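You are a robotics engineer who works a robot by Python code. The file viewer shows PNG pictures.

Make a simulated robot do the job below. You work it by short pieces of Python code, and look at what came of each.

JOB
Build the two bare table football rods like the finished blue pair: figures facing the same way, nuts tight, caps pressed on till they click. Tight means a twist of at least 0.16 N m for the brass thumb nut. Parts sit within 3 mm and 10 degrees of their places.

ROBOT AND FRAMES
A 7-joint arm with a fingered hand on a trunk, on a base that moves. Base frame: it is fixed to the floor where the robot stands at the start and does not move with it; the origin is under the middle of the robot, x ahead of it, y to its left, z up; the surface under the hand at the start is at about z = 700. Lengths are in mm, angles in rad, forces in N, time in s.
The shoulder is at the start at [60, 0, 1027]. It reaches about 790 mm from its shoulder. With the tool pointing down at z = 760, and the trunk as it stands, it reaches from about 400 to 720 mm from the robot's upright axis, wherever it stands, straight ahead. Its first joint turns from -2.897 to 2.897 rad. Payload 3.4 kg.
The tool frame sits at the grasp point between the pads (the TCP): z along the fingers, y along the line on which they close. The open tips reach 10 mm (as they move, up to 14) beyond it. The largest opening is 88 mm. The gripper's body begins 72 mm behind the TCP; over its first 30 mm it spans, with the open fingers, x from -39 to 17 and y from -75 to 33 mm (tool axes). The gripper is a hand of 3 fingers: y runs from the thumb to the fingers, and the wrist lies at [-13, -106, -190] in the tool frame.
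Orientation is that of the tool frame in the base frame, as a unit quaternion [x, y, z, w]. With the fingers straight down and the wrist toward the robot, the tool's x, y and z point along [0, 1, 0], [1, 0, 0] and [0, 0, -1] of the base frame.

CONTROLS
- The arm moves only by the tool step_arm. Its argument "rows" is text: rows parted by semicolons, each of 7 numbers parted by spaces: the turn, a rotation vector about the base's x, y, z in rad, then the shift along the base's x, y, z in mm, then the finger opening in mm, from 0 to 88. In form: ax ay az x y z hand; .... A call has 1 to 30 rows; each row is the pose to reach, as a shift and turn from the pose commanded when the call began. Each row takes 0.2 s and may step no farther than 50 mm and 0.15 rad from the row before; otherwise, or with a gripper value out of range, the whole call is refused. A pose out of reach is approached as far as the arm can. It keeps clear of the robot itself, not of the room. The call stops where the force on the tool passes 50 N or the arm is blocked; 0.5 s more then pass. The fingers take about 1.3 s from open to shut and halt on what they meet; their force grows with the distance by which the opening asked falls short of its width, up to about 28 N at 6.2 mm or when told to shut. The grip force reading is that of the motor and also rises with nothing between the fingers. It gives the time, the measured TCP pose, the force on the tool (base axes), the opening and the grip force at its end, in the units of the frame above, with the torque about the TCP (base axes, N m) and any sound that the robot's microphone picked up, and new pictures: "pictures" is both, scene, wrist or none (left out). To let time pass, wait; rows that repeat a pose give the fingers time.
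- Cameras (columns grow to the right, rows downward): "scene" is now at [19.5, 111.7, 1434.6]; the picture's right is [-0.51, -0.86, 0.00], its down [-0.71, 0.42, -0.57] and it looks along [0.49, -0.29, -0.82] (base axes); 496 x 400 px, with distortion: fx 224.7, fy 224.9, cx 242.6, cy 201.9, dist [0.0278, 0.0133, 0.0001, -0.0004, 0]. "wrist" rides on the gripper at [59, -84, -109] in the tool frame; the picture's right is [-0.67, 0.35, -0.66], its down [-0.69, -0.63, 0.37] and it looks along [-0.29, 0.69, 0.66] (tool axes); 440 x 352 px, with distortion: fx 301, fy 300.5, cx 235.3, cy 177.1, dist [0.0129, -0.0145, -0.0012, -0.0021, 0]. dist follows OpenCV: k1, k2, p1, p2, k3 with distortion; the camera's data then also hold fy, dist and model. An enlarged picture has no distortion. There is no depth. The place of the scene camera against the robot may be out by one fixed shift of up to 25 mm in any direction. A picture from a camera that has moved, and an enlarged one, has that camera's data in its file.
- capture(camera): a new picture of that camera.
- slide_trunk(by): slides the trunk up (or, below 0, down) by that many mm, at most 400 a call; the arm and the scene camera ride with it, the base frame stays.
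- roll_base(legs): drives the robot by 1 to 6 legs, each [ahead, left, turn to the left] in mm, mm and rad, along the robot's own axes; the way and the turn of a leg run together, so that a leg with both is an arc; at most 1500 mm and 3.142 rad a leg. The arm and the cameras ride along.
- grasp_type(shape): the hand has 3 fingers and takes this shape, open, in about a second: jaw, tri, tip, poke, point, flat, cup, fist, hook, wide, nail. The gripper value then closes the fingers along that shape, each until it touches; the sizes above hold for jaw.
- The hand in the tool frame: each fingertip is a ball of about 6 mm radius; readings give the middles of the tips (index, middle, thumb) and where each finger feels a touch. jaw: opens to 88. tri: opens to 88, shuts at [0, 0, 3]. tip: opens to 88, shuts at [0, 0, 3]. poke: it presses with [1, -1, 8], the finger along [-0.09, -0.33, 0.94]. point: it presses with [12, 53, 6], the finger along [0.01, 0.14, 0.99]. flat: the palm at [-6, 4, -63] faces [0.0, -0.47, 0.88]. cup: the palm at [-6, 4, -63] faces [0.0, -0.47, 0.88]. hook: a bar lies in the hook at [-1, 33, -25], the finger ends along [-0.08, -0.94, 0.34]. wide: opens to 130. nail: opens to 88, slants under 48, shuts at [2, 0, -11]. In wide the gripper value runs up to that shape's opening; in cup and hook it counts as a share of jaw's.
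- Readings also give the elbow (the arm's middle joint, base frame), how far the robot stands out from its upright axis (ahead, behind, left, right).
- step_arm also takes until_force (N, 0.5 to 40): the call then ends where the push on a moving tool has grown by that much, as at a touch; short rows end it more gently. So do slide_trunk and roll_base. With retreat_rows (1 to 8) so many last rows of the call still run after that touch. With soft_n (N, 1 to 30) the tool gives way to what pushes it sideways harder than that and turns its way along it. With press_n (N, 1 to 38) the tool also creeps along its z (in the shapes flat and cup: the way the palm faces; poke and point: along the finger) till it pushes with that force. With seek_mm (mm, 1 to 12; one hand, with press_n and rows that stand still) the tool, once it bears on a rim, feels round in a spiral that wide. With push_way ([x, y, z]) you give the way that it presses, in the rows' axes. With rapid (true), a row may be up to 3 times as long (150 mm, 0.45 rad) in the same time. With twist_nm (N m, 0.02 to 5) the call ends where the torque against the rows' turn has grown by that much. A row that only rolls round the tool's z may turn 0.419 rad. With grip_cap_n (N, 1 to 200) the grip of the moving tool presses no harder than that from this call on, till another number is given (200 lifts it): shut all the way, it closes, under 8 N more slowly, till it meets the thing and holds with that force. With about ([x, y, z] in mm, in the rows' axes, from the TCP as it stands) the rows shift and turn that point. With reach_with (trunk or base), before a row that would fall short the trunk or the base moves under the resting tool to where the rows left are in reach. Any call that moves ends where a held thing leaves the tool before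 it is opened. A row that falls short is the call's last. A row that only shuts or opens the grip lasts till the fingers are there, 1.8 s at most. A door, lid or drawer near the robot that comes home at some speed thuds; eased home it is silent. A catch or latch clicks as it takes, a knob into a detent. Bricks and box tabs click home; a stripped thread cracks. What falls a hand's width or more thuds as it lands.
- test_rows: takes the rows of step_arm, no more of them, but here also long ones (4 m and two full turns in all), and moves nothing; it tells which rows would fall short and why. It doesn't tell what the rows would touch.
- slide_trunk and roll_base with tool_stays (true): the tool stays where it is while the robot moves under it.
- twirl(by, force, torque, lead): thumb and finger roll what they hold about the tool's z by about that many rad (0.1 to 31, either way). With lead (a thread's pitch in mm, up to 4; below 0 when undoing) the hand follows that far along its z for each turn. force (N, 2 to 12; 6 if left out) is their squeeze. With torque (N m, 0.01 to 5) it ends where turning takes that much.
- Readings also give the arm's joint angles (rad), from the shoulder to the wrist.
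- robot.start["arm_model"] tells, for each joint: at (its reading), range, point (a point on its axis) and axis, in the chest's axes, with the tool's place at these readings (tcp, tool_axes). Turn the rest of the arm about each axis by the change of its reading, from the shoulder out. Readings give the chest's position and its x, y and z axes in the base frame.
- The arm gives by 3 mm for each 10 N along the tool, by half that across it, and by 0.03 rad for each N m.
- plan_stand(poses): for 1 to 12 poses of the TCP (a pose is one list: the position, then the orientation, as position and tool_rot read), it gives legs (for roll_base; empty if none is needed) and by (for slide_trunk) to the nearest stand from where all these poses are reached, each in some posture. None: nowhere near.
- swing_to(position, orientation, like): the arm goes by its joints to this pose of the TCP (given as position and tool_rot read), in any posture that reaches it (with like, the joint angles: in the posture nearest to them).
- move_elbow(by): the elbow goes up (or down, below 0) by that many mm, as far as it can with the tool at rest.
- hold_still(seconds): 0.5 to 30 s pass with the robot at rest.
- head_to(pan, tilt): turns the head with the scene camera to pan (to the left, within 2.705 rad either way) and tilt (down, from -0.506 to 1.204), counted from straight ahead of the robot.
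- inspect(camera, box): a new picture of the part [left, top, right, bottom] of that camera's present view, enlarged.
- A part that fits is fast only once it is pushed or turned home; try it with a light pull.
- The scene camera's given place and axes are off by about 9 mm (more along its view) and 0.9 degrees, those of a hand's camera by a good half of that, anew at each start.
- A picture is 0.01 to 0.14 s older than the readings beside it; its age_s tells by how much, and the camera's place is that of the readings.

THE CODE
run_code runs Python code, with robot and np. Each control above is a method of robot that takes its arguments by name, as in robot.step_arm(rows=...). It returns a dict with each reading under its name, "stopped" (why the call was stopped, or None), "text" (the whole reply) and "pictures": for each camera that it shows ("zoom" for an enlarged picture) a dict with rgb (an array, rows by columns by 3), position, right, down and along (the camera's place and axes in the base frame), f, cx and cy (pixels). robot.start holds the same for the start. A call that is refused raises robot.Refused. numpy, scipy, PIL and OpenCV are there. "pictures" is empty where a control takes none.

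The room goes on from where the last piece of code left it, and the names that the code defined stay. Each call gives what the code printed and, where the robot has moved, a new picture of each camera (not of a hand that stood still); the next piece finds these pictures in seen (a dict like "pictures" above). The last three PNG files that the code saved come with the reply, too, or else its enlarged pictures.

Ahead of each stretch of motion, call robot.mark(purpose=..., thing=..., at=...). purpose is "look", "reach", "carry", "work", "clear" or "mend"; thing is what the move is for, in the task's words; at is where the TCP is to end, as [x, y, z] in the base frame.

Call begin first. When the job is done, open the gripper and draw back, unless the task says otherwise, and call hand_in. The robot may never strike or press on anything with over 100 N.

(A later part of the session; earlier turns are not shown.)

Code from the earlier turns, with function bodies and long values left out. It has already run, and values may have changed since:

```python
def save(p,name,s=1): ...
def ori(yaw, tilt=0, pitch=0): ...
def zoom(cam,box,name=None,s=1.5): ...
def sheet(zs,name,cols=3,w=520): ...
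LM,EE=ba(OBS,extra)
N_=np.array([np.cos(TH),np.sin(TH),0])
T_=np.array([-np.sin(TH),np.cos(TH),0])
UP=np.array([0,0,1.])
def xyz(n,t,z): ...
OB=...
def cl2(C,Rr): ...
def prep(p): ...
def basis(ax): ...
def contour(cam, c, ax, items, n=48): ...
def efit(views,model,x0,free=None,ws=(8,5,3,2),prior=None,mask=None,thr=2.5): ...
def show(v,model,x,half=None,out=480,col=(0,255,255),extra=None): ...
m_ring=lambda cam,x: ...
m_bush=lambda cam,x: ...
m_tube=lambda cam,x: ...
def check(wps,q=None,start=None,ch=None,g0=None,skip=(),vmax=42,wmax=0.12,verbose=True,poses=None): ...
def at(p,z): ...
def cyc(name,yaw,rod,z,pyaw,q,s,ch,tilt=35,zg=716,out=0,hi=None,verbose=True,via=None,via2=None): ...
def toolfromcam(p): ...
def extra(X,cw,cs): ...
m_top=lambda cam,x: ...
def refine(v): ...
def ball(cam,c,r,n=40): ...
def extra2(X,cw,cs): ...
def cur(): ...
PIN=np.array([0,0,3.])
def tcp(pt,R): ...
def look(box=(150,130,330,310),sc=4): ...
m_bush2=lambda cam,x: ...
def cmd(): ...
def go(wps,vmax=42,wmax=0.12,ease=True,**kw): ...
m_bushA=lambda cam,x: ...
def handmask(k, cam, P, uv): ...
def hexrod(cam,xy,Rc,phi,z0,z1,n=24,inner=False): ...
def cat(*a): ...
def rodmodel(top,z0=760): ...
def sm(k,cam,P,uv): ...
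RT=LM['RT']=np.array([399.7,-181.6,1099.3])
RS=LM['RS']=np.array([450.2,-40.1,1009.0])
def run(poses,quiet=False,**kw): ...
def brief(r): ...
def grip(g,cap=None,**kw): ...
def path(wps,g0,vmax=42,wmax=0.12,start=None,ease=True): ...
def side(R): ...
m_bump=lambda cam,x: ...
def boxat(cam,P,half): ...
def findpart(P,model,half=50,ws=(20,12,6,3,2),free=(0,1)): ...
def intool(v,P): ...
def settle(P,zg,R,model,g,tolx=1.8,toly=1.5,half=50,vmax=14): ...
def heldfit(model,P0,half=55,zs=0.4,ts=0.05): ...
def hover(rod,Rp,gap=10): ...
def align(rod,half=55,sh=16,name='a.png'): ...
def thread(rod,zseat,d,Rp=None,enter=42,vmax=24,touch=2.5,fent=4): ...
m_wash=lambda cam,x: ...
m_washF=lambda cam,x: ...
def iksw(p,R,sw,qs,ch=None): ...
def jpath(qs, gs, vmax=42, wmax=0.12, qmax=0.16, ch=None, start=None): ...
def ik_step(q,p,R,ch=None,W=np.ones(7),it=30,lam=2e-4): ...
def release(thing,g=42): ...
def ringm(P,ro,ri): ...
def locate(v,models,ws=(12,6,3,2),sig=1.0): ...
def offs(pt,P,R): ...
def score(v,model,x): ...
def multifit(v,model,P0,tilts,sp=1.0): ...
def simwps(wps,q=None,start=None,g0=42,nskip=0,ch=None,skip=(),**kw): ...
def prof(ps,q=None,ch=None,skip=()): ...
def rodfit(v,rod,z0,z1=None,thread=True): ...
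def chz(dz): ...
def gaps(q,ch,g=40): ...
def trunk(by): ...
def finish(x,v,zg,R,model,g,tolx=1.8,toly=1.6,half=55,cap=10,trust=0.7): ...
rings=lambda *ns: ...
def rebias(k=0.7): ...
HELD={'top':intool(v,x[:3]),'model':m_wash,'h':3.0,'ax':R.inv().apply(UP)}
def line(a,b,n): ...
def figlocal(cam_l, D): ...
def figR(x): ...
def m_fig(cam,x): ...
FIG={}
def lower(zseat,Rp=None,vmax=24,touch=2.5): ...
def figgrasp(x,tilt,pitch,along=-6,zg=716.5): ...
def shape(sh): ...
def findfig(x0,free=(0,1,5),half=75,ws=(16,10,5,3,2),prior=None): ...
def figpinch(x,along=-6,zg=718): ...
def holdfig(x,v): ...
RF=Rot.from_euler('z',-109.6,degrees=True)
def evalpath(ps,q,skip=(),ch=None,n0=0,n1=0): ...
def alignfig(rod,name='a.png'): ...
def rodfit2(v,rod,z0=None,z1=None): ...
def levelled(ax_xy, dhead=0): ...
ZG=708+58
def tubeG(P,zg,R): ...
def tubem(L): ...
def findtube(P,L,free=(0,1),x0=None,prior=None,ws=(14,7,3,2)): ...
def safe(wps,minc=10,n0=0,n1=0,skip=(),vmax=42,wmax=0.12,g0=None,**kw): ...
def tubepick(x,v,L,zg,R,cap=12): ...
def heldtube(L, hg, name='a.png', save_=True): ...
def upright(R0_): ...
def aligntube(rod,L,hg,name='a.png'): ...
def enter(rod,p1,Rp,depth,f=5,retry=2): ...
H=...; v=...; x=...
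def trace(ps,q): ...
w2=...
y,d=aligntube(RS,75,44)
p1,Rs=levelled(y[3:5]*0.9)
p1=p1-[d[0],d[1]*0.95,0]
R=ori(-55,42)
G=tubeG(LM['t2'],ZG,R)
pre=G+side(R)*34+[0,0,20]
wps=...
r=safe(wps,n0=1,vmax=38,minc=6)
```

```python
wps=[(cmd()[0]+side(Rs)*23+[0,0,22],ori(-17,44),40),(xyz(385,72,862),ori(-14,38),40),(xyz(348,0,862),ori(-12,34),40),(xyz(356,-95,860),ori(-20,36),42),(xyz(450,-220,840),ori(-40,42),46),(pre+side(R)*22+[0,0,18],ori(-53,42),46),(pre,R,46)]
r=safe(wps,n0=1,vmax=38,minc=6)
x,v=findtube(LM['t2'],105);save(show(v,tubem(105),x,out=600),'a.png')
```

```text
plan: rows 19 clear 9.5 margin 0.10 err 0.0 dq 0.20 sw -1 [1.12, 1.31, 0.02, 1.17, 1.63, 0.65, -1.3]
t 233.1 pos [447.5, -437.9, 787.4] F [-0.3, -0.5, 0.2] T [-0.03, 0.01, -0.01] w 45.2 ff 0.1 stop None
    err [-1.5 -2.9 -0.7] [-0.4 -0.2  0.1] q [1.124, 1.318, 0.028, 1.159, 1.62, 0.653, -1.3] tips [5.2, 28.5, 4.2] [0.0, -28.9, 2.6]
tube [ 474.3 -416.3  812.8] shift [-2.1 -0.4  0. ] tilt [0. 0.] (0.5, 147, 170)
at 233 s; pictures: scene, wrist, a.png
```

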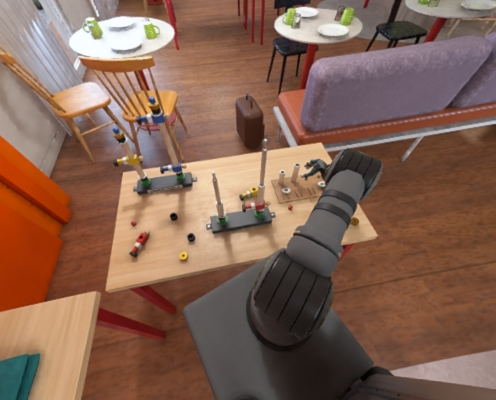

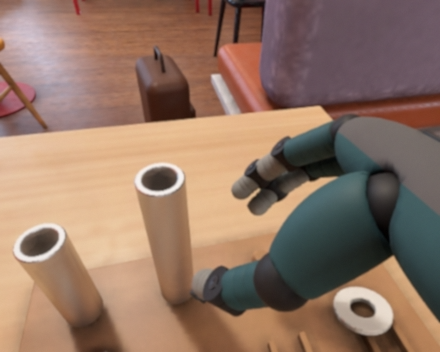

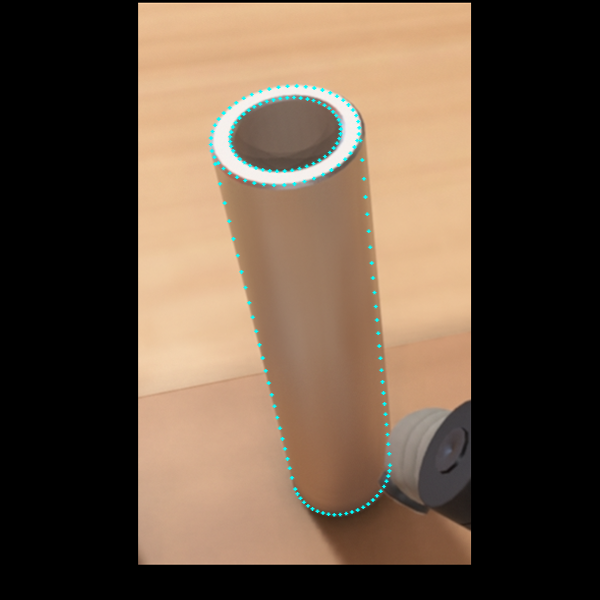

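```python
x,v=tubepick(x,v,105,ZG,R)
def assume_tube(R,L,hg,a=6.2,b=1.2):
    ax=UP+np.tan(np.radians(a))*side(R)+np.tan(np.radians(b))*R.apply([0,1,0]);ax/=np.linalg.norm(ax);HELD['ax']=R.inv().apply(ax);HELD['top']=PIN+R.inv().apply(side(R)*4.2+ax*(L-hg))+[0,-0.5,0]
if x is not None:
    OB.pop('t2');rebias(0.5);assume_tube(R,105,58);print(HELD['top'])
    Rp=upright(ori(-10,42));H=hover(RT,Rp,gap=12)
    robot.mark(purpose='carry',thing='second long spacer tube onto the tall rod',at=[float(v) for v in at(RT,975)])
    r=safe([(cmd()[0]+[0,0,45],R,0),(xyz(550,-215,920),ori(-48,43),0),(H+[-3,-55,16],upright(ori(-16,42)),0),(H,Rp,0)],g0=20,pictures='both')
    y,d=aligntube(RT,105,58)
```

```text
part - pinch: across 36.3 along -2.4 height -19.8
t 234.5 pos [475.5, -415.1, 767.5] F [0.6, -0.3, 0.1] T [0.01, -0.01, 0.05] w 40.7 ff 0.0 stop None
    err [ 0.  -1.3 -0.5] [-0.4 -0.2  0.1] q [1.08, 1.367, 0.079, 1.143, 1.689, 0.585, -1.372] tips [5.2, 26.0, 4.1] [-0.2, -26.8, 1.6]
tube [ 475.2 -416.6  812.8] shift [ 0.9 -0.3  0. ] tilt [0. 0.] (0.75, 112, 170)
part - pinch: across -0.6 along 0.2 height -0.3
t 236.2 pos [475.5, -415.0, 767.4] F [0.2, 0.0, 0.6] T [0.01, -0.01, 0.0] w 17.4 ff 8.5 stop None
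    ['mean force: [0.19, -0.11, 0.28]', 'touch: [[3.9, 7.7, 3.4], [-6.5, 9.0, 5.1], [-0.1, -13.4, 2.1]]']
    err [ 0.  -1.3 -0.6] [-0.4 -0.2  0.1] q [1.08, 1.367, 0.079, 1.143, 1.689, 0.585, -1.372] tips [5.2, 13.1, 2.6] [0.6, -18.5, 2.4]
tube [ 473.  -414.3  814.2] shift [-2.2  2.3  1.4] tilt [-0.8  0.3] (0.37, 128, 178)
[ 30.2  -2.7 -34.8] [[5.2, 13.1, 2.6], [-9.2, 13.2, 2.9], [0.6, -18.5, 2.4]]
[ 24.4   0.5 -37.9]
plan: rows 16 clear 34.7 margin 0.71 err 0.0 dq 0.13 sw -0 [0.92, 0.03, 0.01, 1.82, 0.92, 1.26, -0.83]
t 239.9 pos [399.6, -179.2, 1171.8] F [-0.5, 0.4, -1.1] T [-0.01, -0.03, -0.02] w 15.1 ff 8.5 stop None
    ['touch: [[3.4, 5.6, 3.1], [-7.8, 9.5, 3.5], [-0.7, -11.5, 1.9]]']
    err [-0.7  0.2  0.1] [-0.1  0.  -0. ] q [0.923, 0.035, 0.005, 1.817, 0.925, 1.26, -0.826] tips [5.3, 8.8, 2.7] [0.3, -16.0, 2.4]
tube tilt toward hand 4.7 along pinch -0.9 pinch offset [-1.4 -5.  -1.7] (0.35, 127, 176) [7.23, 3.67, 3.13, 3.08] top in tool [ 17.5  -1.3 -39.9]
  rod seen -0.1 to the left (0.3, 58, 65)
both: tilt [-2.8 -4.2] scene shift [0.  1.2 1.6] (0.27, 293, 347) bottom - rod: arm [-0.3  2.9 13. ] scene [-0.2  4.1 14.7]
at 240 s; pictures: scene, wrist, a.png
```

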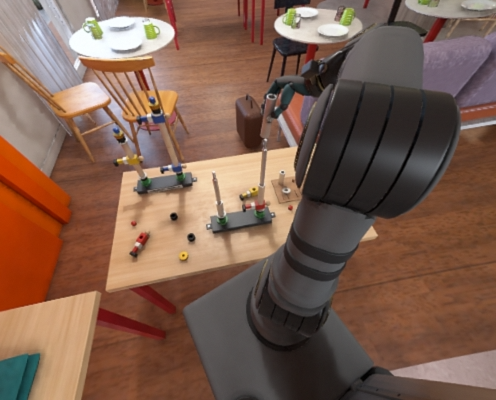

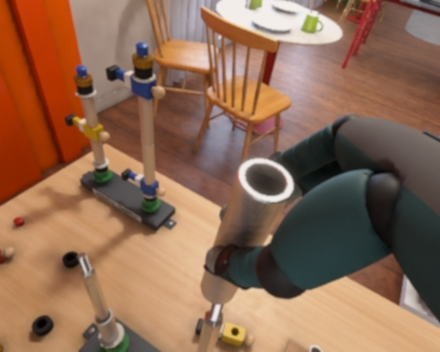

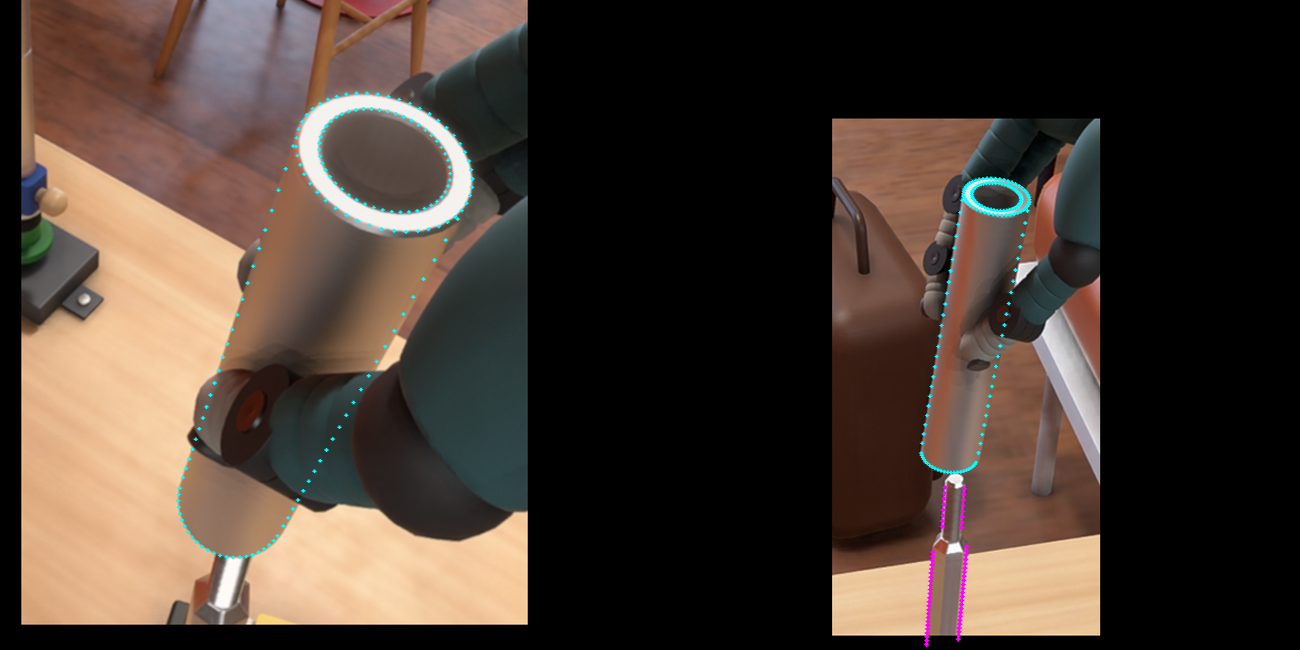

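```python
p1,Rp=levelled(y[3:5]*0.95);p1=p1-[d[0],d[1],0]
r,off=enter(RT,p1,Rp,90)
ok=False
if not r['stopped'] and np.linalg.norm(r['force'])<4: ok=lower(915.5,touch=3)
sheet([zoom('scene',[230,125,300,205]),zoom('wrist',[150,130,330,340])],'a.png')
```

```text
t 244.6 pos [404.9, -178.8, 1068.0] F [-1.9, 0.7, -0.1] T [-0.02, -0.01, 0.01] w 15.1 ff 8.4 stop None
    ['touch: [[3.3, 5.2, 1.1], [-8.4, 8.3, 3.5], [-1.1, -12.8, 2.3]]']
    err [ 0.7  0.8 -0. ] [ 0.  -0.3 -0. ] q [0.894, 0.134, 0.016, 2.009, 0.972, 1.018, -1.065] tips [5.3, 8.8, 2.7] [0.3, -16.0, 2.4]
bottom below tip 90.00928134066885
t 246.3 pos [402.0, -176.8, 983.4] F [0.6, 0.3, -0.8] T [0.02, 0.04, 0.01] w 15.3 ff 8.3 stop None
    ['touch: [[2.9, 4.6, 1.9], [-8.9, 8.2, 2.8], [-1.0, -12.2, 2.3]]']
    err [-1.6  1.7  0. ] [-0.1 -0.3  0.1] q [0.909, 0.316, 0.03, 2.093, 1.131, 0.88, -1.347] tips [5.3, 8.8, 2.7] [0.3, -16.0, 2.4]
t 248.0 pos [404.3, -177.7, 973.7] F [-0.6, 0.8, 1.7] T [0.02, 0.04, 0.03] w 14.6 ff 10.1 stop stopped in row 5: the force on the tool changed by as much as was asked; the commanded pose now lies on the row's line, as far along as the tool got
    ['touch: [[3.5, 5.0, 2.1], [-8.8, 8.9, 2.6], [-1.6, -12.1, 1.9]]']
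    err [1.1 0.9 0. ] [-0.1 -0.3  0. ] q [0.909, 0.346, 0.033, 2.087, 1.15, 0.867, -1.375] tips [5.9, 7.6, 1.9] [-0.3, -15.8, 3.7]
bottom z 915.2548764081165 expected 915.5
at 248 s; pictures: scene, wrist, a.png
```

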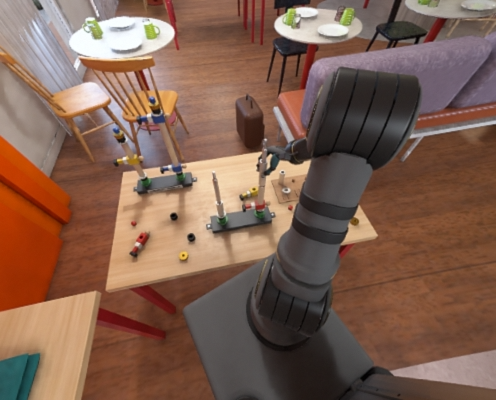

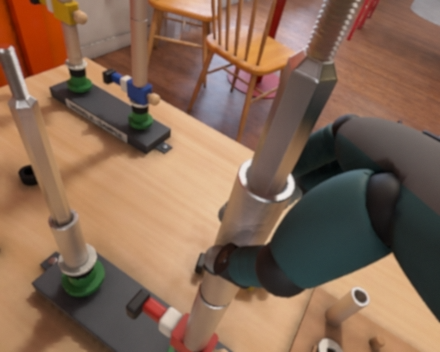

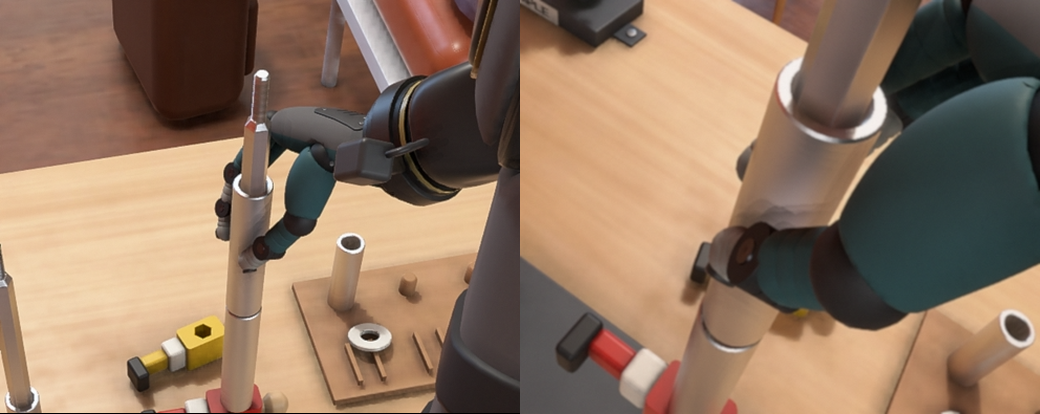

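```python
OB['tubeT']=(at(RT,810),at(RT,1014),11)
yaw,R,G=figgrasp(FIG['ye'],45,0,zg=718);print(yaw)
release('long spacer tube',44);rebias(0.5)
wps=[(cmd()[0]+side(Rp)*48+[0,0,0],Rp,46),(xyz(500,-120,930),ori(-6,48),46),(xyz(560,-75,840),R,48),(G+[0,0,30],R,50)]
prof(path(wps,44)+path([(G,R,42)],50,start=(G+[0,0,30],R)))
robot.mark(purpose='reach',thing='yellow keeper figure',at=[float(v) for v in G])
r=safe(wps,n0=2,minc=15)
x,v=findfig(FIG['ye']);save(show(v,m_fig,x,out=600),'a.png')
```

```text
-3.5465590462601995
9tubeT/48 26tubeT/32 50tubeT/48 69tubeT/48 77tubeT/48 78tubeT/48 81tubeT/49 70tubeT/49 51t1/24 35t1/23 28t1/23 27t1/23 17t1/23 15t1/23
  q [0.84, 1.71, 0.06, 0.64, 1.09, 1.1, -1.2] sw -4
plan: rows 12 clear 27.0 margin 0.50 err 0.0 dq 0.24 sw -4 [0.85, 1.56, 0.07, 0.83, 1.1, 1.08, -1.23]
t 252.5 pos [518.5, -223.0, 750.4] F [-0.3, 0.1, 0.3] T [-0.03, 0.0, -0.02] w 49.2 ff 0.0 stop None
    err [ 2.2  2.5 -0.3] [ 0.  -0.4 -0.1] q [0.853, 1.56, 0.089, 0.836, 1.086, 1.066, -1.237] tips [4.9, 30.0, 3.4] [-0.3, -30.8, 2.8]
figure [ 517.1 -231.2  730. ] shift [ 0.6 -0.8  0. ] tilt [0. 0.] heading -93.4 (0.21, 25, 101)
at 253 s; pictures: scene, wrist, a.png
```

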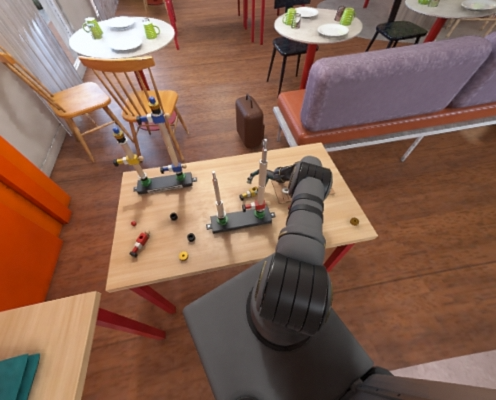

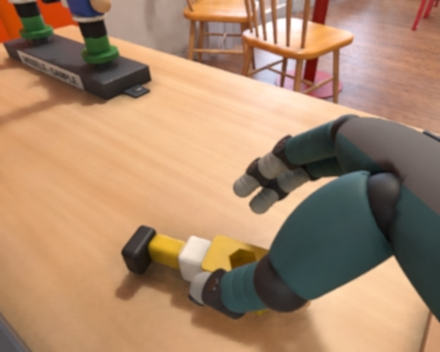

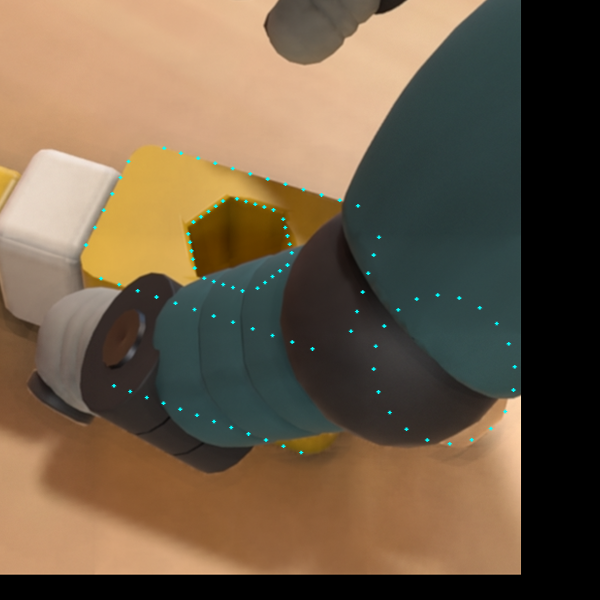

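```python
def figpick(x,v,R2):
    pw,Rw=toolfromcam(v);d=figpinch(x)-(pw+R2.apply([0,0,2.6]));T=0.6*(cmd()[0]+d)+0.4*tcp(figpinch(x),R2)
    r=safe([((cmd()[0]+T)/2,R2,46),(T,R2,42)],vmax=14,minc=8)
    x,v=findfig(x);d=offs(toolfromcam(v)[0],figpinch(x),R2);i1=show(v,m_fig,x,out=600)
    if np.linalg.norm(d)>6: save(i1,'a.png');return None,None
    if abs(R2.apply([0,1,0])@d)>2 or np.linalg.norm(d)>3.8: run([(cmd()[0]+d*0.85,R2,42)])
    r=grip(0,cap=14);print(r['fingertips'])
    x,v=findfig(x,free=range(6),prior=lambda y:np.r_[(y[2]-730)/0.15,y[3:5]/0.02]);sheet([i1,show(v,m_fig,x,out=600)],'a.png',w=600);holdfig(x,v);return x,v
R=ori(yaw,41);x,v=figpick(x,v,R)
```

```text
plan: rows 4 clear 20.0 margin 0.44 err 0.0 dq 0.04 sw -5 [0.84, 1.62, 0.08, 0.79, 1.08, 1.01, -1.28]
t 253.8 pos [516.8, -227.4, 720.9] F [-0.6, 0.0, 1.0] T [0.02, 0.0, 0.02] w 41.3 ff 0.0 stop None
    err [1.2 0.7 0.1] [ 0.3 -0.2 -0.2] q [0.841, 1.628, 0.082, 0.777, 1.077, 1.012, -1.274] tips [5.3, 26.6, 2.5] [-0.5, -26.9, 2.8]
figure [ 517.3 -230.6  730. ] shift [0.2 0.7 0. ] tilt [0. 0.] heading -93.3 (0.51, 63, 101)
part - pinch: across 0.9 along 0.4 height -0.7
t 255.6 pos [517.0, -227.6, 721.1] F [0.2, -0.7, 0.2] T [0.03, -0.01, 0.0] w 17.8 ff 14.2 stop None
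    ['mean force: [0.32, -0.32, -0.17]', 'touch: [[4.0, 10.6, 2.8], [-9.7, 10.7, 2.3], [-0.7, -12.2, 1.3]]']
    err [1.4 0.4 0.3] [ 0.3 -0.3 -0.2] q [0.841, 1.628, 0.082, 0.777, 1.079, 1.012, -1.274] tips [4.1, 14.0, 2.5] [0.9, -16.1, 2.3]
[[4.1, 14.0, 2.5], [-8.8, 13.8, 3.3], [0.9, -16.1, 2.3]]
figure [ 516.1 -231.1  732.3] shift [-1.3 -0.6  2.3] tilt [ 1.7 -0.1] heading -94.3 (0.09, 57, 107)
in tool [  4.6  -0.9 -11.1] [ 177.7   41.3 -177.4]
at 256 s; pictures: scene, wrist, a.png
```

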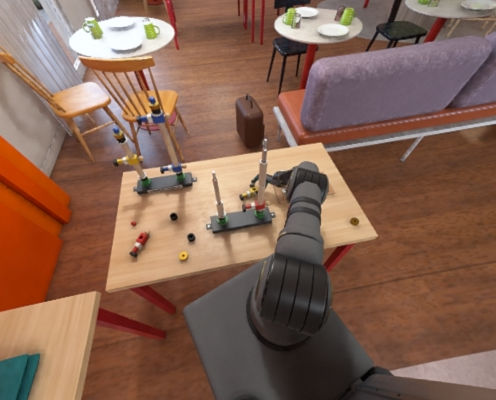

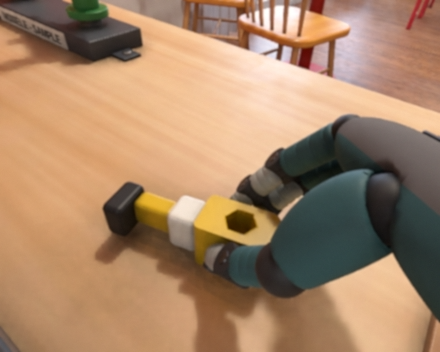

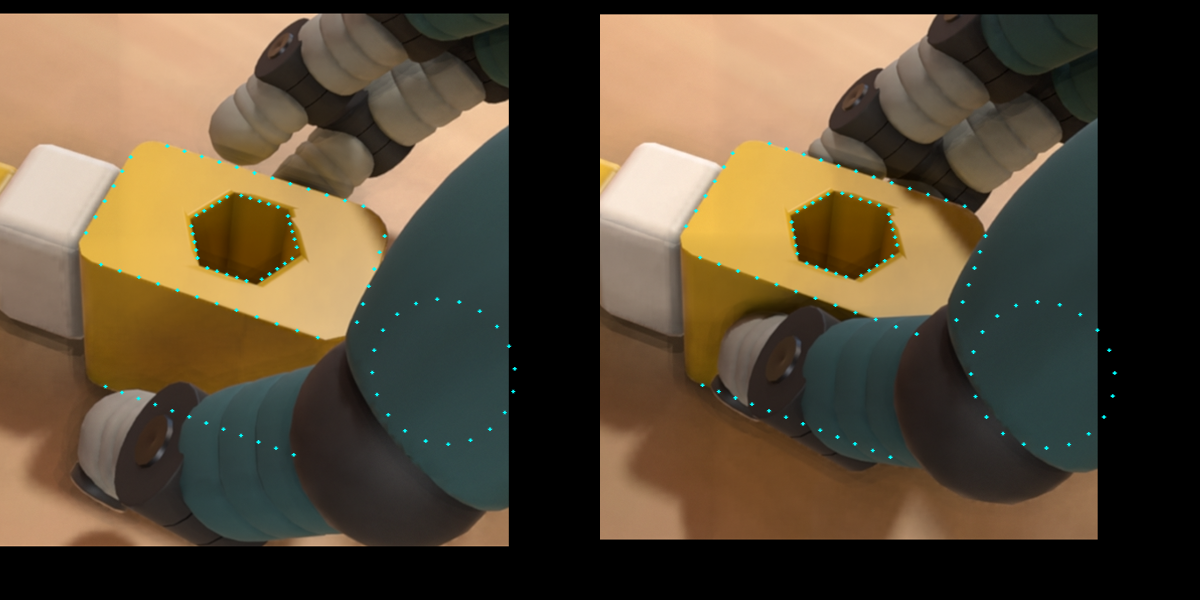

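```python
x[3:5]*=0.3;x[2]=730.8;x[:2]+=[0.8,0.3];holdfig(x,v);rebias(0.5)
Rs=RF*HELD['Rf'].inv();H=hover(RS,Rs,gap=12)
wps=[(cmd()[0]+[0,0,120],R,0),(xyz(560,-40,1050),ori(-8,41),0),(xyz(525,45,1105),ori(-14,41),0),(H+N_*22-T_*6+[0,0,28],Rs,0),(H,Rs,0)]
ps=path(wps,25);q=prof(ps);q=prof(path([(at(H,874),Rs,25)],25,start=(H,Rs)),q,skip=('RS','tubeS'))
robot.mark(purpose='carry',thing='yellow keeper onto the short rod',at=[float(v) for v in at(RS,874)])
r=safe(wps,g0=25,minc=14,pictures='both')
x,xs=alignfig(RS)
```

```text
in tool [ 3.9 -0.1 -9.7] [ 178.7   41.3 -178.9]
24t1/23 37tubeT/49 37tubeT/49 37tubeT/49 36tubeT/49 37RT/49 35RT/49 47RT/49 73RT/49 84RT/42 70RT/22 59RT/22 47RT/22 44RT/22 38RS/40 23RS/40 18RS/40
  q [0.65, -0.0, 0.17, 2.36, 1.5, 0.66, -1.13] sw -0
42RT/21 38RT/21 38RT/21 35tubeT/21 35tubeT/21 35tubeT/21 35tubeT/21
  q [0.61, 0.62, 0.13, 2.32, 2.13, 0.75, -2.01] sw -5
plan: rows 17 clear 23.5 margin 0.20 err 0.0 dq 0.19 sw -0 [0.65, -0.0, 0.17, 2.36, 1.5, 0.66, -1.13]
t 259.6 pos [449.8, -36.9, 1041.3] F [-0.2, -0.2, -0.3] T [-0.02, 0.02, -0.04] w 17.5 ff 13.6 stop None
    ['touch: [[3.8, 10.4, 2.8], [-9.2, 11.1, 3.2], [-0.3, -11.9, 1.4]]']
    err [-1.4 -0.3 -0.1] [-0.3 -0.1 -0. ] q [0.644, 0.002, 0.161, 2.367, 1.511, 0.658, -1.143] tips [4.1, 14.0, 2.5] [0.9, -16.1, 2.3]
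wrist: moved in hand [-0.7  0.1  1.6] tilt [1.5 1. ] heading -109.4 (0.21, 58, 109)
in tool [  4.8  -0.9 -11. ] [ 177.8   42.5 -177.2]
  rod seen -1.0 to the left (0.2, 29, 65)
scene: tilt [1.4 1.3] heading -109.4 (0.24, 72, 109)
  rod seen -0.0 to the left (0.24, 64, 65)
bottom - rod: arm [-2.9 -0.7 13.5] wrist [-2.4  0.  13.3] scene [-3.2  0.6 13.6]
at 260 s; pictures: scene, wrist, a.png
```

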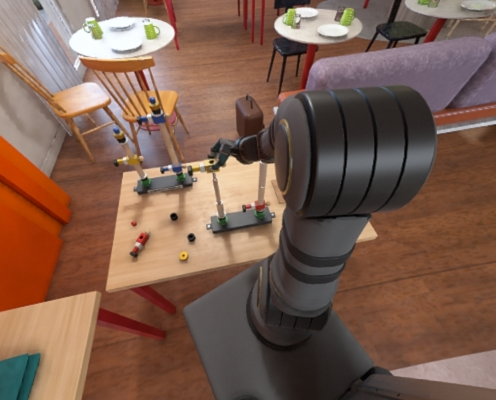

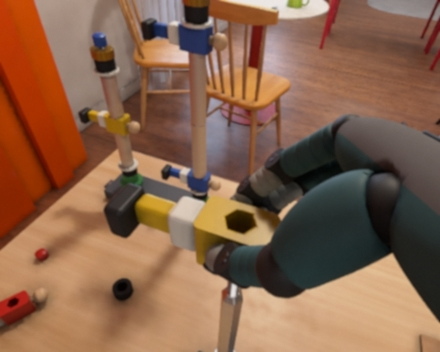

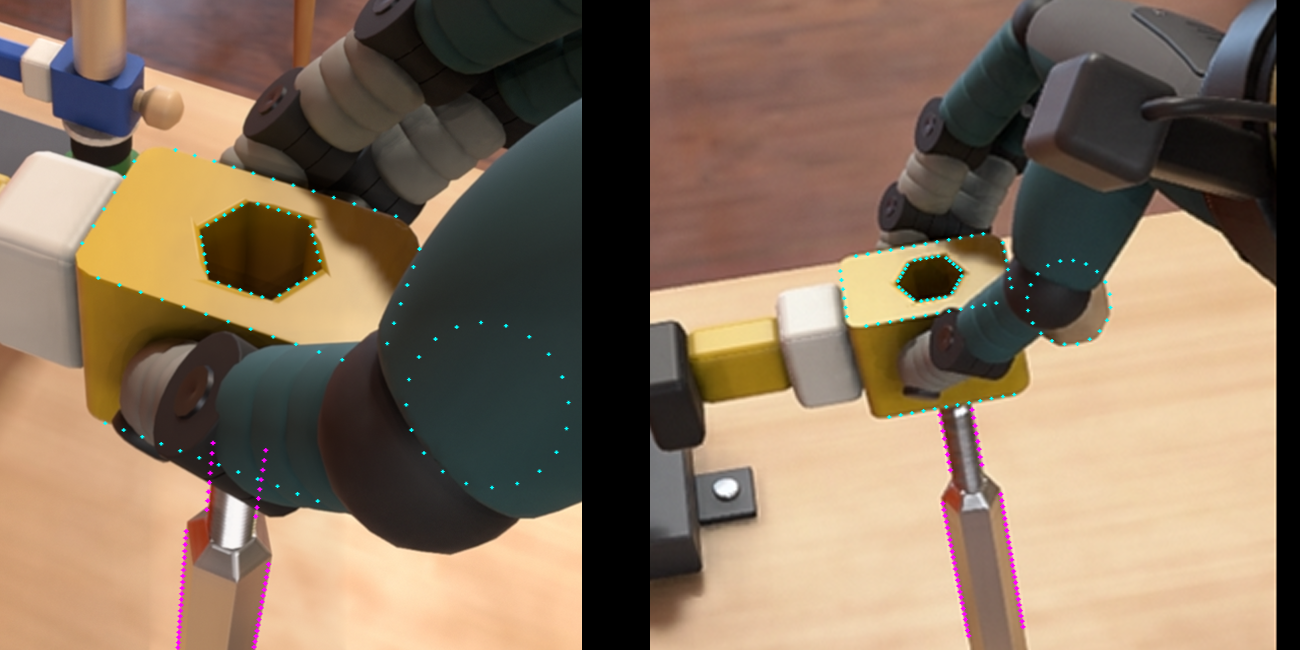

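```python
p1,Rs=levelled((x[3:5]+xs[3:5])/2*0.85,-0.2);p1=p1+[1.2,0.1,0]
r,off=enter(RS,p1,Rs,68,f=6)
ok=False
if not r['stopped'] and np.linalg.norm(r['force'])<5: ok=lower(856,touch=3.5,vmax=18)
sheet([zoom('scene',[185,160,255,225]),zoom('wrist',[100,150,310,318])],'a.png')
```

```text
t 263.5 pos [450.2, -37.2, 958.9] F [0.6, -0.2, 0.1] T [0.02, -0.01, 0.02] w 17.3 ff 13.6 stop None
    ['touch: [[5.1, 11.6, 3.6], [-8.4, 10.4, 2.7], [0.5, -12.2, 2.0]]']
    err [-1.4  0.1 -0.2] [-0.2 -0.3 -0.1] q [0.637, 0.293, 0.145, 2.393, 1.899, 0.698, -1.663] tips [5.6, 13.0, 3.0] [0.9, -16.1, 2.3]
bottom below tip 68.24454913305146
t 265.5 pos [452.3, -36.4, 882.7] F [-0.6, 0.2, 1.9] T [-0.02, 0.01, -0.02] w 17.3 ff 14.1 stop None
    ['touch: [[4.9, 11.0, 3.2], [-9.2, 9.8, 3.0], [-0.3, -12.9, 2.7]]']
    err [-0.3  0.2 -1. ] [-0.2 -0.3 -0. ] q [0.602, 0.604, 0.106, 2.323, 2.121, 0.792, -1.993] tips [5.6, 13.0, 3.0] [0.9, -16.1, 2.3]
t 267.1 pos [451.4, -36.2, 874.5] F [0.7, -0.8, 2.5] T [-0.06, 0.0, 0.04] w 17.4 ff 14.2 stop stopped in row 5: the force on the tool changed by as much as was asked; the commanded pose now lies on the row's line, as far along as the tool got
    ['touch: [[5.2, 11.0, 3.5], [-8.6, 10.1, 2.9], [0.3, -12.0, 1.8]]']
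    err [-1.2  0.1  0. ] [-0.2 -0.3  0.1] q [0.597, 0.639, 0.099, 2.313, 2.136, 0.806, -2.021] tips [5.6, 13.0, 3.0] [1.2, -14.8, 2.0]
bottom z 855.8673411191686 expected 856
at 267 s; pictures: scene, wrist, a.png
```

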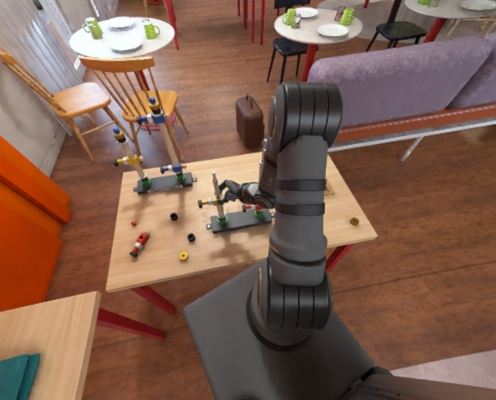

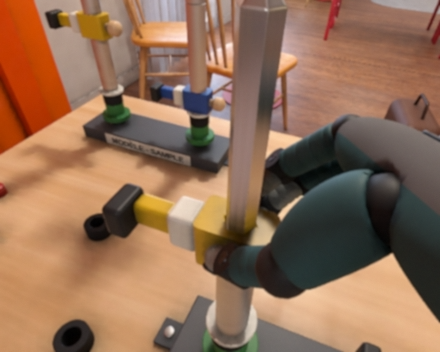

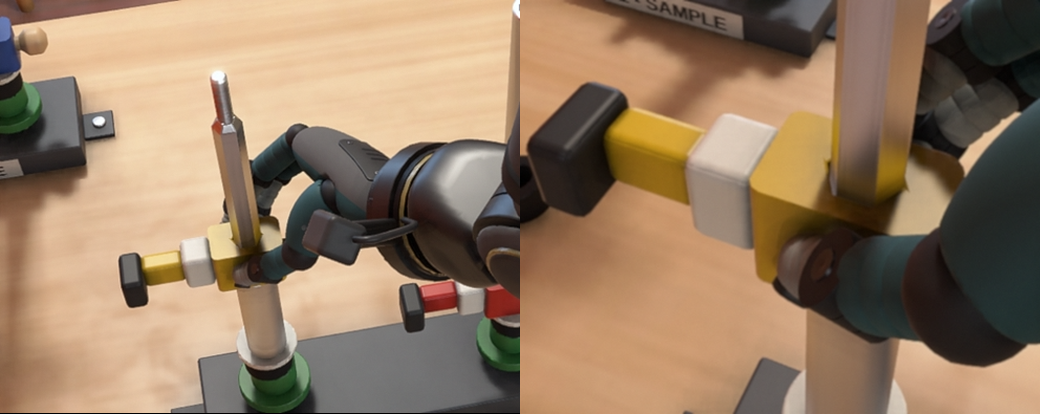

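```python
OB['fig2']=(at(RS,871)-T_*30,at(RS,871)+T_*62,17)
release('yellow keeper',44);rebias(0.5)
R=ori(-45,42);G=tubeG(LM['t1'],752,R);pre=G+side(R)*34+[0,0,20]
wps=[(cmd()[0]+side(Rs)*16+[0,0,34],ori(-19,41),42),(xyz(425,86,922),ori(-18,39),42),(xyz(385,62,918),ori(-14,36),40),(xyz(352,-5,895),ori(-12,34),40),(xyz(358,-95,875),ori(-20,36),42),(xyz(460,-190,835),ori(-36,42),46),(pre+side(R)*18+[0,0,20],ori(-44,42),46),(pre,R,46)]
prof(path(wps,44,vmax=34))
robot.mark(purpose='reach',thing='second short spacer tube',at=[float(v) for v in G])
r=safe(wps,n0=2,vmax=34,minc=9)
x,v=findtube(LM['t1'],75);save(show(v,tubem(75),x,out=600),'a.png')
```

```text
5fig2/48 12RS/48 10RS/32 26fig2/40 30tubeT/33 29tubeT/35 26tubeT/36 34tubeT/28 51tubeT/32 65tubeT/32 74fig1/32 84fig1/32 91fig1/48 95t1/32 72t1/32 55t1/32 45t1/32 35t1/32 26t1/32 24t1/32
  q [0.96, 1.34, -0.11, 1.18, 1.69, 0.79, -1.34] sw 6
plan: rows 20 clear 10.3 margin 0.07 err 0.0 dq 0.15 sw 6 [0.96, 1.34, -0.11, 1.18, 1.69, 0.79, -1.34]
5fig2/48 12RS/48 10RS/32 26fig2/40 30tubeT/33 29tubeT/35 26tubeT/36 34tubeT/28 51tubeT/32 65tubeT/32 74fig1/32 84fig1/32 91fig1/48 95t1/32 72t1/32 55t1/32 45t1/32 35t1/32 26t1/32 24t1/32
  q [0.96, 1.34, -0.11, 1.18, 1.69, 0.79, -1.34] sw 6
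Traceback (most recent call last):
  File "code100", line 8, in <module>
    r=safe(wps,n0=2,vmax=34,minc=9)
  File "code81", line 6, in safe
    if c<minc or me>2 or mm<0.08: prof(pg,skip=skip);raise RuntimeError('route not run')
                                                     ^^^^^^^^^^^^^^^^^^^^^^^^^^^^^^^^^^^
RuntimeError: route not run
at 269 s; pictures: scene, wrist
```

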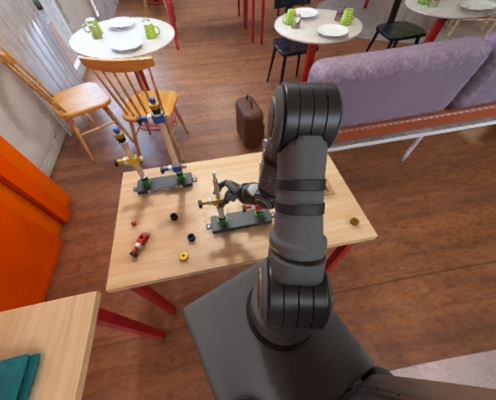

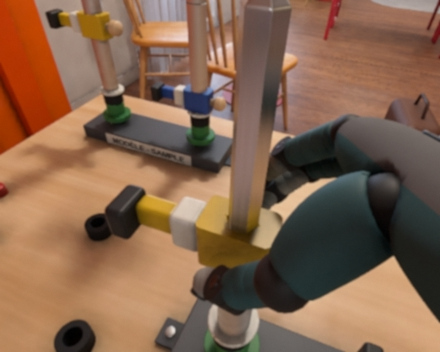

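```python
wps[1]=(xyz(428,84,915),ori(-16,39),42);wps[2]=(xyz(388,58,906),ori(-10,37),40);wps[3]=(xyz(354,-8,880),ori(-9,35),40);wps[4]=(xyz(360,-95,865),ori(-19,36),42)
r=safe(wps,n0=2,vmax=34,minc=9)
x,v=findtube(LM['t1'],75);save(show(v,tubem(75),x,out=600),'a.png')
```

```text
plan: rows 20 clear 13.0 margin 0.14 err 0.0 dq 0.21 sw 7 [0.96, 1.34, -0.11, 1.18, 1.7, 0.79, -1.34]
t 273.3 pos [473.7, -385.2, 772.9] F [0.3, -1.0, 0.2] T [0.02, 0.0, 0.01] w 44.7 ff 0.1 stop None
    err [ 2.7 -2.2 -1.4] [-0.2 -0.1  0. ] q [0.965, 1.351, -0.101, 1.159, 1.682, 0.782, -1.332] tips [4.5, 29.3, 2.3] [0.5, -28.8, 1.6]
tube [ 496.1 -359.8  782.8] shift [-0.1 -0.7  0. ] tilt [0. 0.] (0.67, 156, 170)
at 273 s; pictures: scene, wrist, a.png
```

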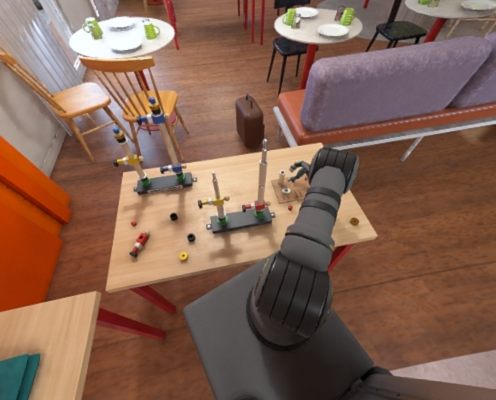

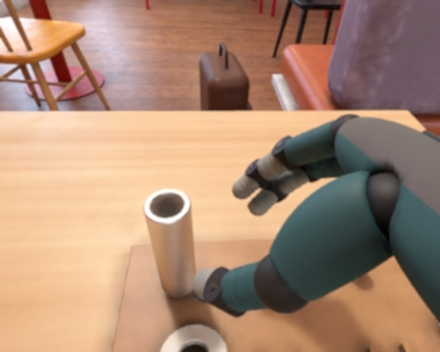

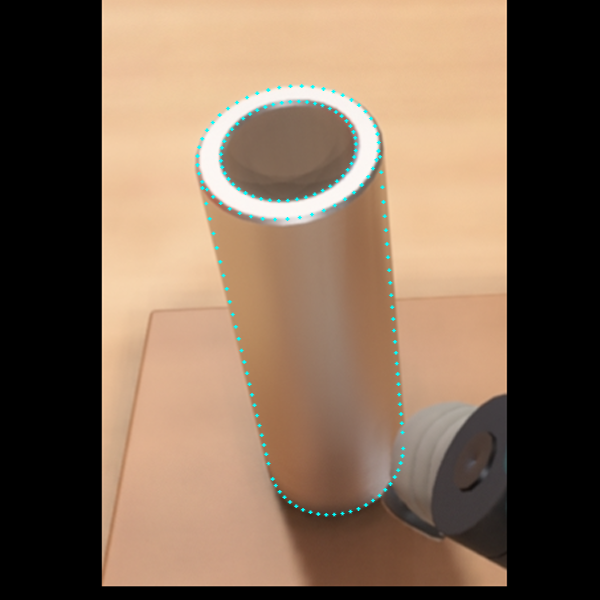

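```python
x,v=tubepick(x,v,75,752,R)
if x is not None:
    OB.pop('t1');rebias(0.5);assume_tube(R,75,44,a=6.5)
    Rs=upright(ori(-17,42));H=hover(RS,Rs,gap=12)
    robot.mark(purpose='carry',thing='second short spacer tube onto the short rod',at=[float(v) for v in at(RS,930)])
    wps=[(cmd()[0]+[0,0,50],R,0),(xyz(560,-95,1010),ori(-28,43),0),(xyz(530,25,1112),ori(-18,45),0),(H+N_*24-T_*10+[0,0,22],Rs,0),(H,Rs,0)]
    r=safe(wps,g0=20,minc=20,pictures='both')
    y,d=aligntube(RS,75,44)
```

```text
part - pinch: across 33.0 along -4.1 height -18.9
t 274.7 pos [494.4, -359.0, 755.3] F [-0.4, 0.4, -0.5] T [0.0, -0.01, 0.03] w 39.8 ff 0.0 stop None
    err [ 0.1 -1.3 -0.4] [-0.3 -0.1  0.1] q [0.932, 1.379, -0.052, 1.178, 1.751, 0.723, -1.412] tips [5.1, 26.1, 3.3] [0.8, -27.2, 1.9]
tube [ 494.6 -359.9  782.8] shift [-1.6 -0.1  0. ] tilt [0. 0.] (0.55, 122, 170)
part - pinch: across 1.1 along 0.5 height 0.2
t 276.5 pos [494.8, -358.5, 755.2] F [0.4, -0.5, 0.8] T [0.0, -0.03, 0.01] w 16.3 ff 11.5 stop None
    ['mean force: [0.17, -0.24, 0.2]', 'touch: [[4.9, 8.2, 3.1], [-8.0, 8.7, 4.6], [-0.1, -12.2, 2.4]]']
    err [ 0.5 -0.8 -0.5] [-0.3 -0.1  0.1] q [0.932, 1.379, -0.051, 1.18, 1.752, 0.723, -1.414] tips [5.1, 12.1, 3.6] [-0.6, -16.3, 2.3]
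tube [ 495.7 -359.3  780.4] shift [ 1.1  0.6 -2.4] tilt [4.2 0.3] (0.26, 86, 178)
[ 19.4   1.1 -18.6] [[5.1, 12.1, 3.6], [-10.4, 12.0, 2.6], [-0.6, -16.3, 2.3]]
plan: rows 17 clear 47.1 margin 0.25 err 0.0 dq 0.16 sw -0 [0.44, -0.09, -0.0, 2.31, 1.26, 0.62, -0.92]
t 280.5 pos [448.5, -37.8, 1066.8] F [0.3, -0.1, -0.9] T [0.01, -0.04, 0.07] w 15.3 ff 12.2 stop None
    ['touch: [[5.2, 10.0, 2.4], [-6.3, 9.4, 5.1], [0.4, -11.7, 2.6]]']
    err [-3.3 -0.2 -0.4] [-0.2 -0.   0. ] q [0.471, -0.089, 0.016, 2.316, 1.258, 0.623, -0.925] tips [6.0, 12.0, 1.8] [0.1, -16.2, 1.9]
tube tilt toward hand 0.3 along pinch -2.2 pinch offset [ 0.   0.7 -1. ] (0.48, 132, 176) [7.23, 4.46, 4.44, 4.37] top in tool [ 16.3  -1.4 -22.2]
  rod seen 0.0 to the left (0.25, 62, 65)
both: tilt [-3.5  0.7] scene shift [-0.  -0.3  0.4] (0.25, 286, 347) bottom - rod: arm [-0.7  3.5 12.8] scene [-0.8  3.2 13.3]
at 281 s; pictures: scene, wrist, a.png
```

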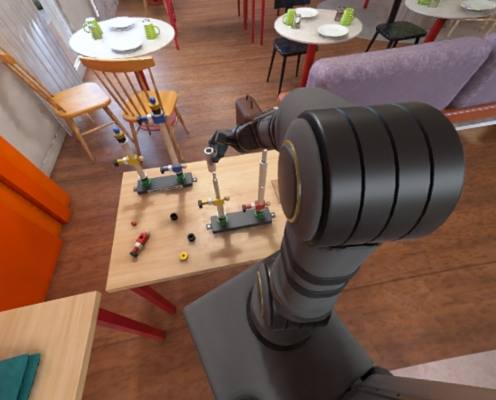

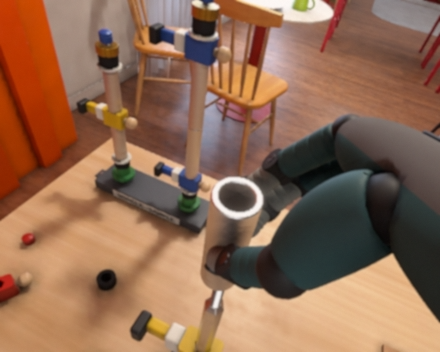

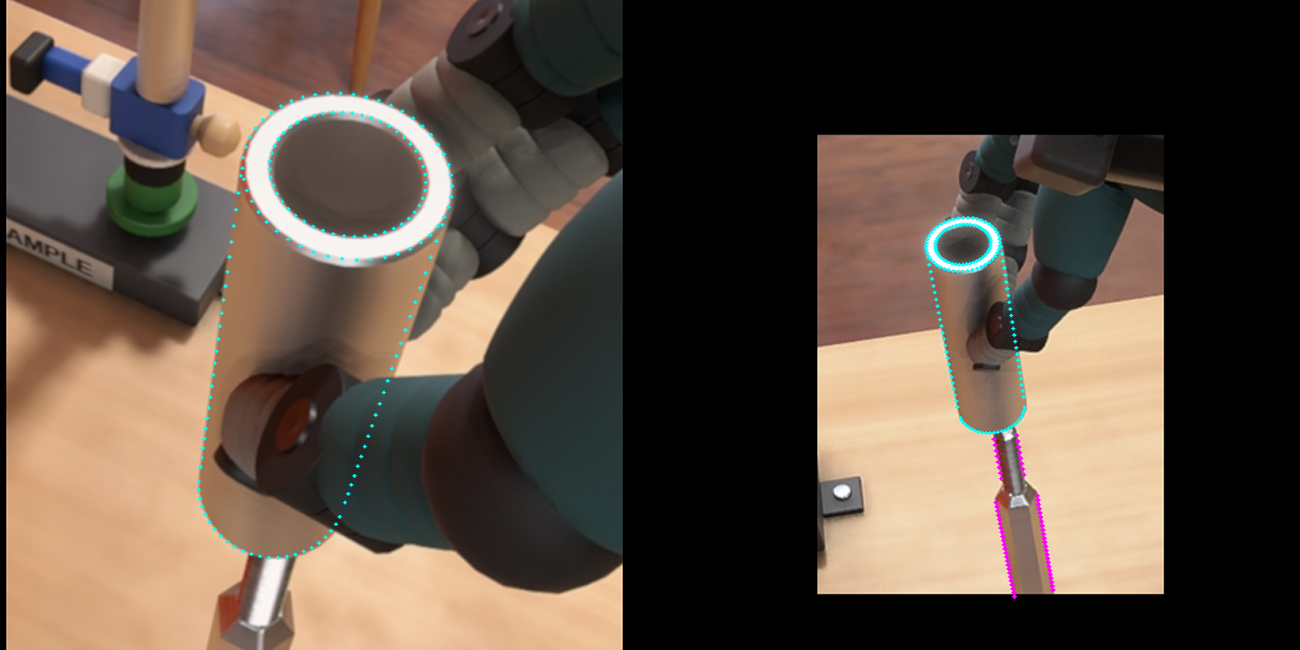

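```python
p1,Rs=levelled(y[3:5]*0.85);p1=p1+[-0.8,-3.2,0]
r,off=enter(RS,p1,Rs,70)
ok=False
if not r['stopped'] and np.linalg.norm(r['force'])<4: ok=lower(886,touch=3,vmax=16)
sheet([zoom('scene',[185,150,255,215]),zoom('wrist',[150,150,330,330])],'a.png')
```

```text
t 284.5 pos [452.2, -41.4, 985.1] F [-2.0, -2.0, 1.5] T [0.04, 0.02, 0.02] w 16.2 ff 12.0 stop None
    ['touch: [[4.4, 9.6, 3.3], [-7.3, 8.4, 4.2], [1.0, -12.1, 2.8]]']
    err [-0.5 -0.   1.2] [-0.1 -0.2  0. ] q [0.475, 0.164, 0.024, 2.334, 1.573, 0.572, -1.314] tips [6.0, 12.0, 1.8] [1.1, -16.1, 1.9]
bottom below tip 68.83921513678672
t 285.9 pos [451.5, -42.4, 941.4] F [-2.8, -1.0, 1.0] T [-0.01, -0.01, -0.01] w 15.1 ff 12.0 stop None
    ['touch: [[5.1, 8.2, 3.0], [-7.1, 8.0, 6.2], [0.6, -12.9, 2.7]]']
    err [-0.3 -0.6  1.8] [-0.2 -0.2 -0. ] q [0.478, 0.314, 0.026, 2.335, 1.798, 0.586, -1.588] tips [5.2, 11.2, 3.8] [0.4, -17.1, 1.8]
t 287.6 pos [452.0, -42.5, 929.8] F [-0.6, -2.0, 1.8] T [-0.02, 0.0, 0.03] w 15.2 ff 12.3 stop stopped in row 5: the force on the tool changed by as much as was asked; the commanded pose now lies on the row's line, as far along as the tool got
    ['touch: [[5.6, 8.1, 2.3], [-7.0, 8.0, 5.7], [0.2, -12.3, 2.3]]']
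    err [-0.6 -0.8  0. ] [-0.2 -0.2 -0. ] q [0.476, 0.349, 0.024, 2.334, 1.848, 0.597, -1.649] tips [5.2, 11.2, 3.8] [0.4, -15.8, 2.1]
bottom z 885.1944063531917 expected 886
at 288 s; pictures: scene, wrist, a.png
```

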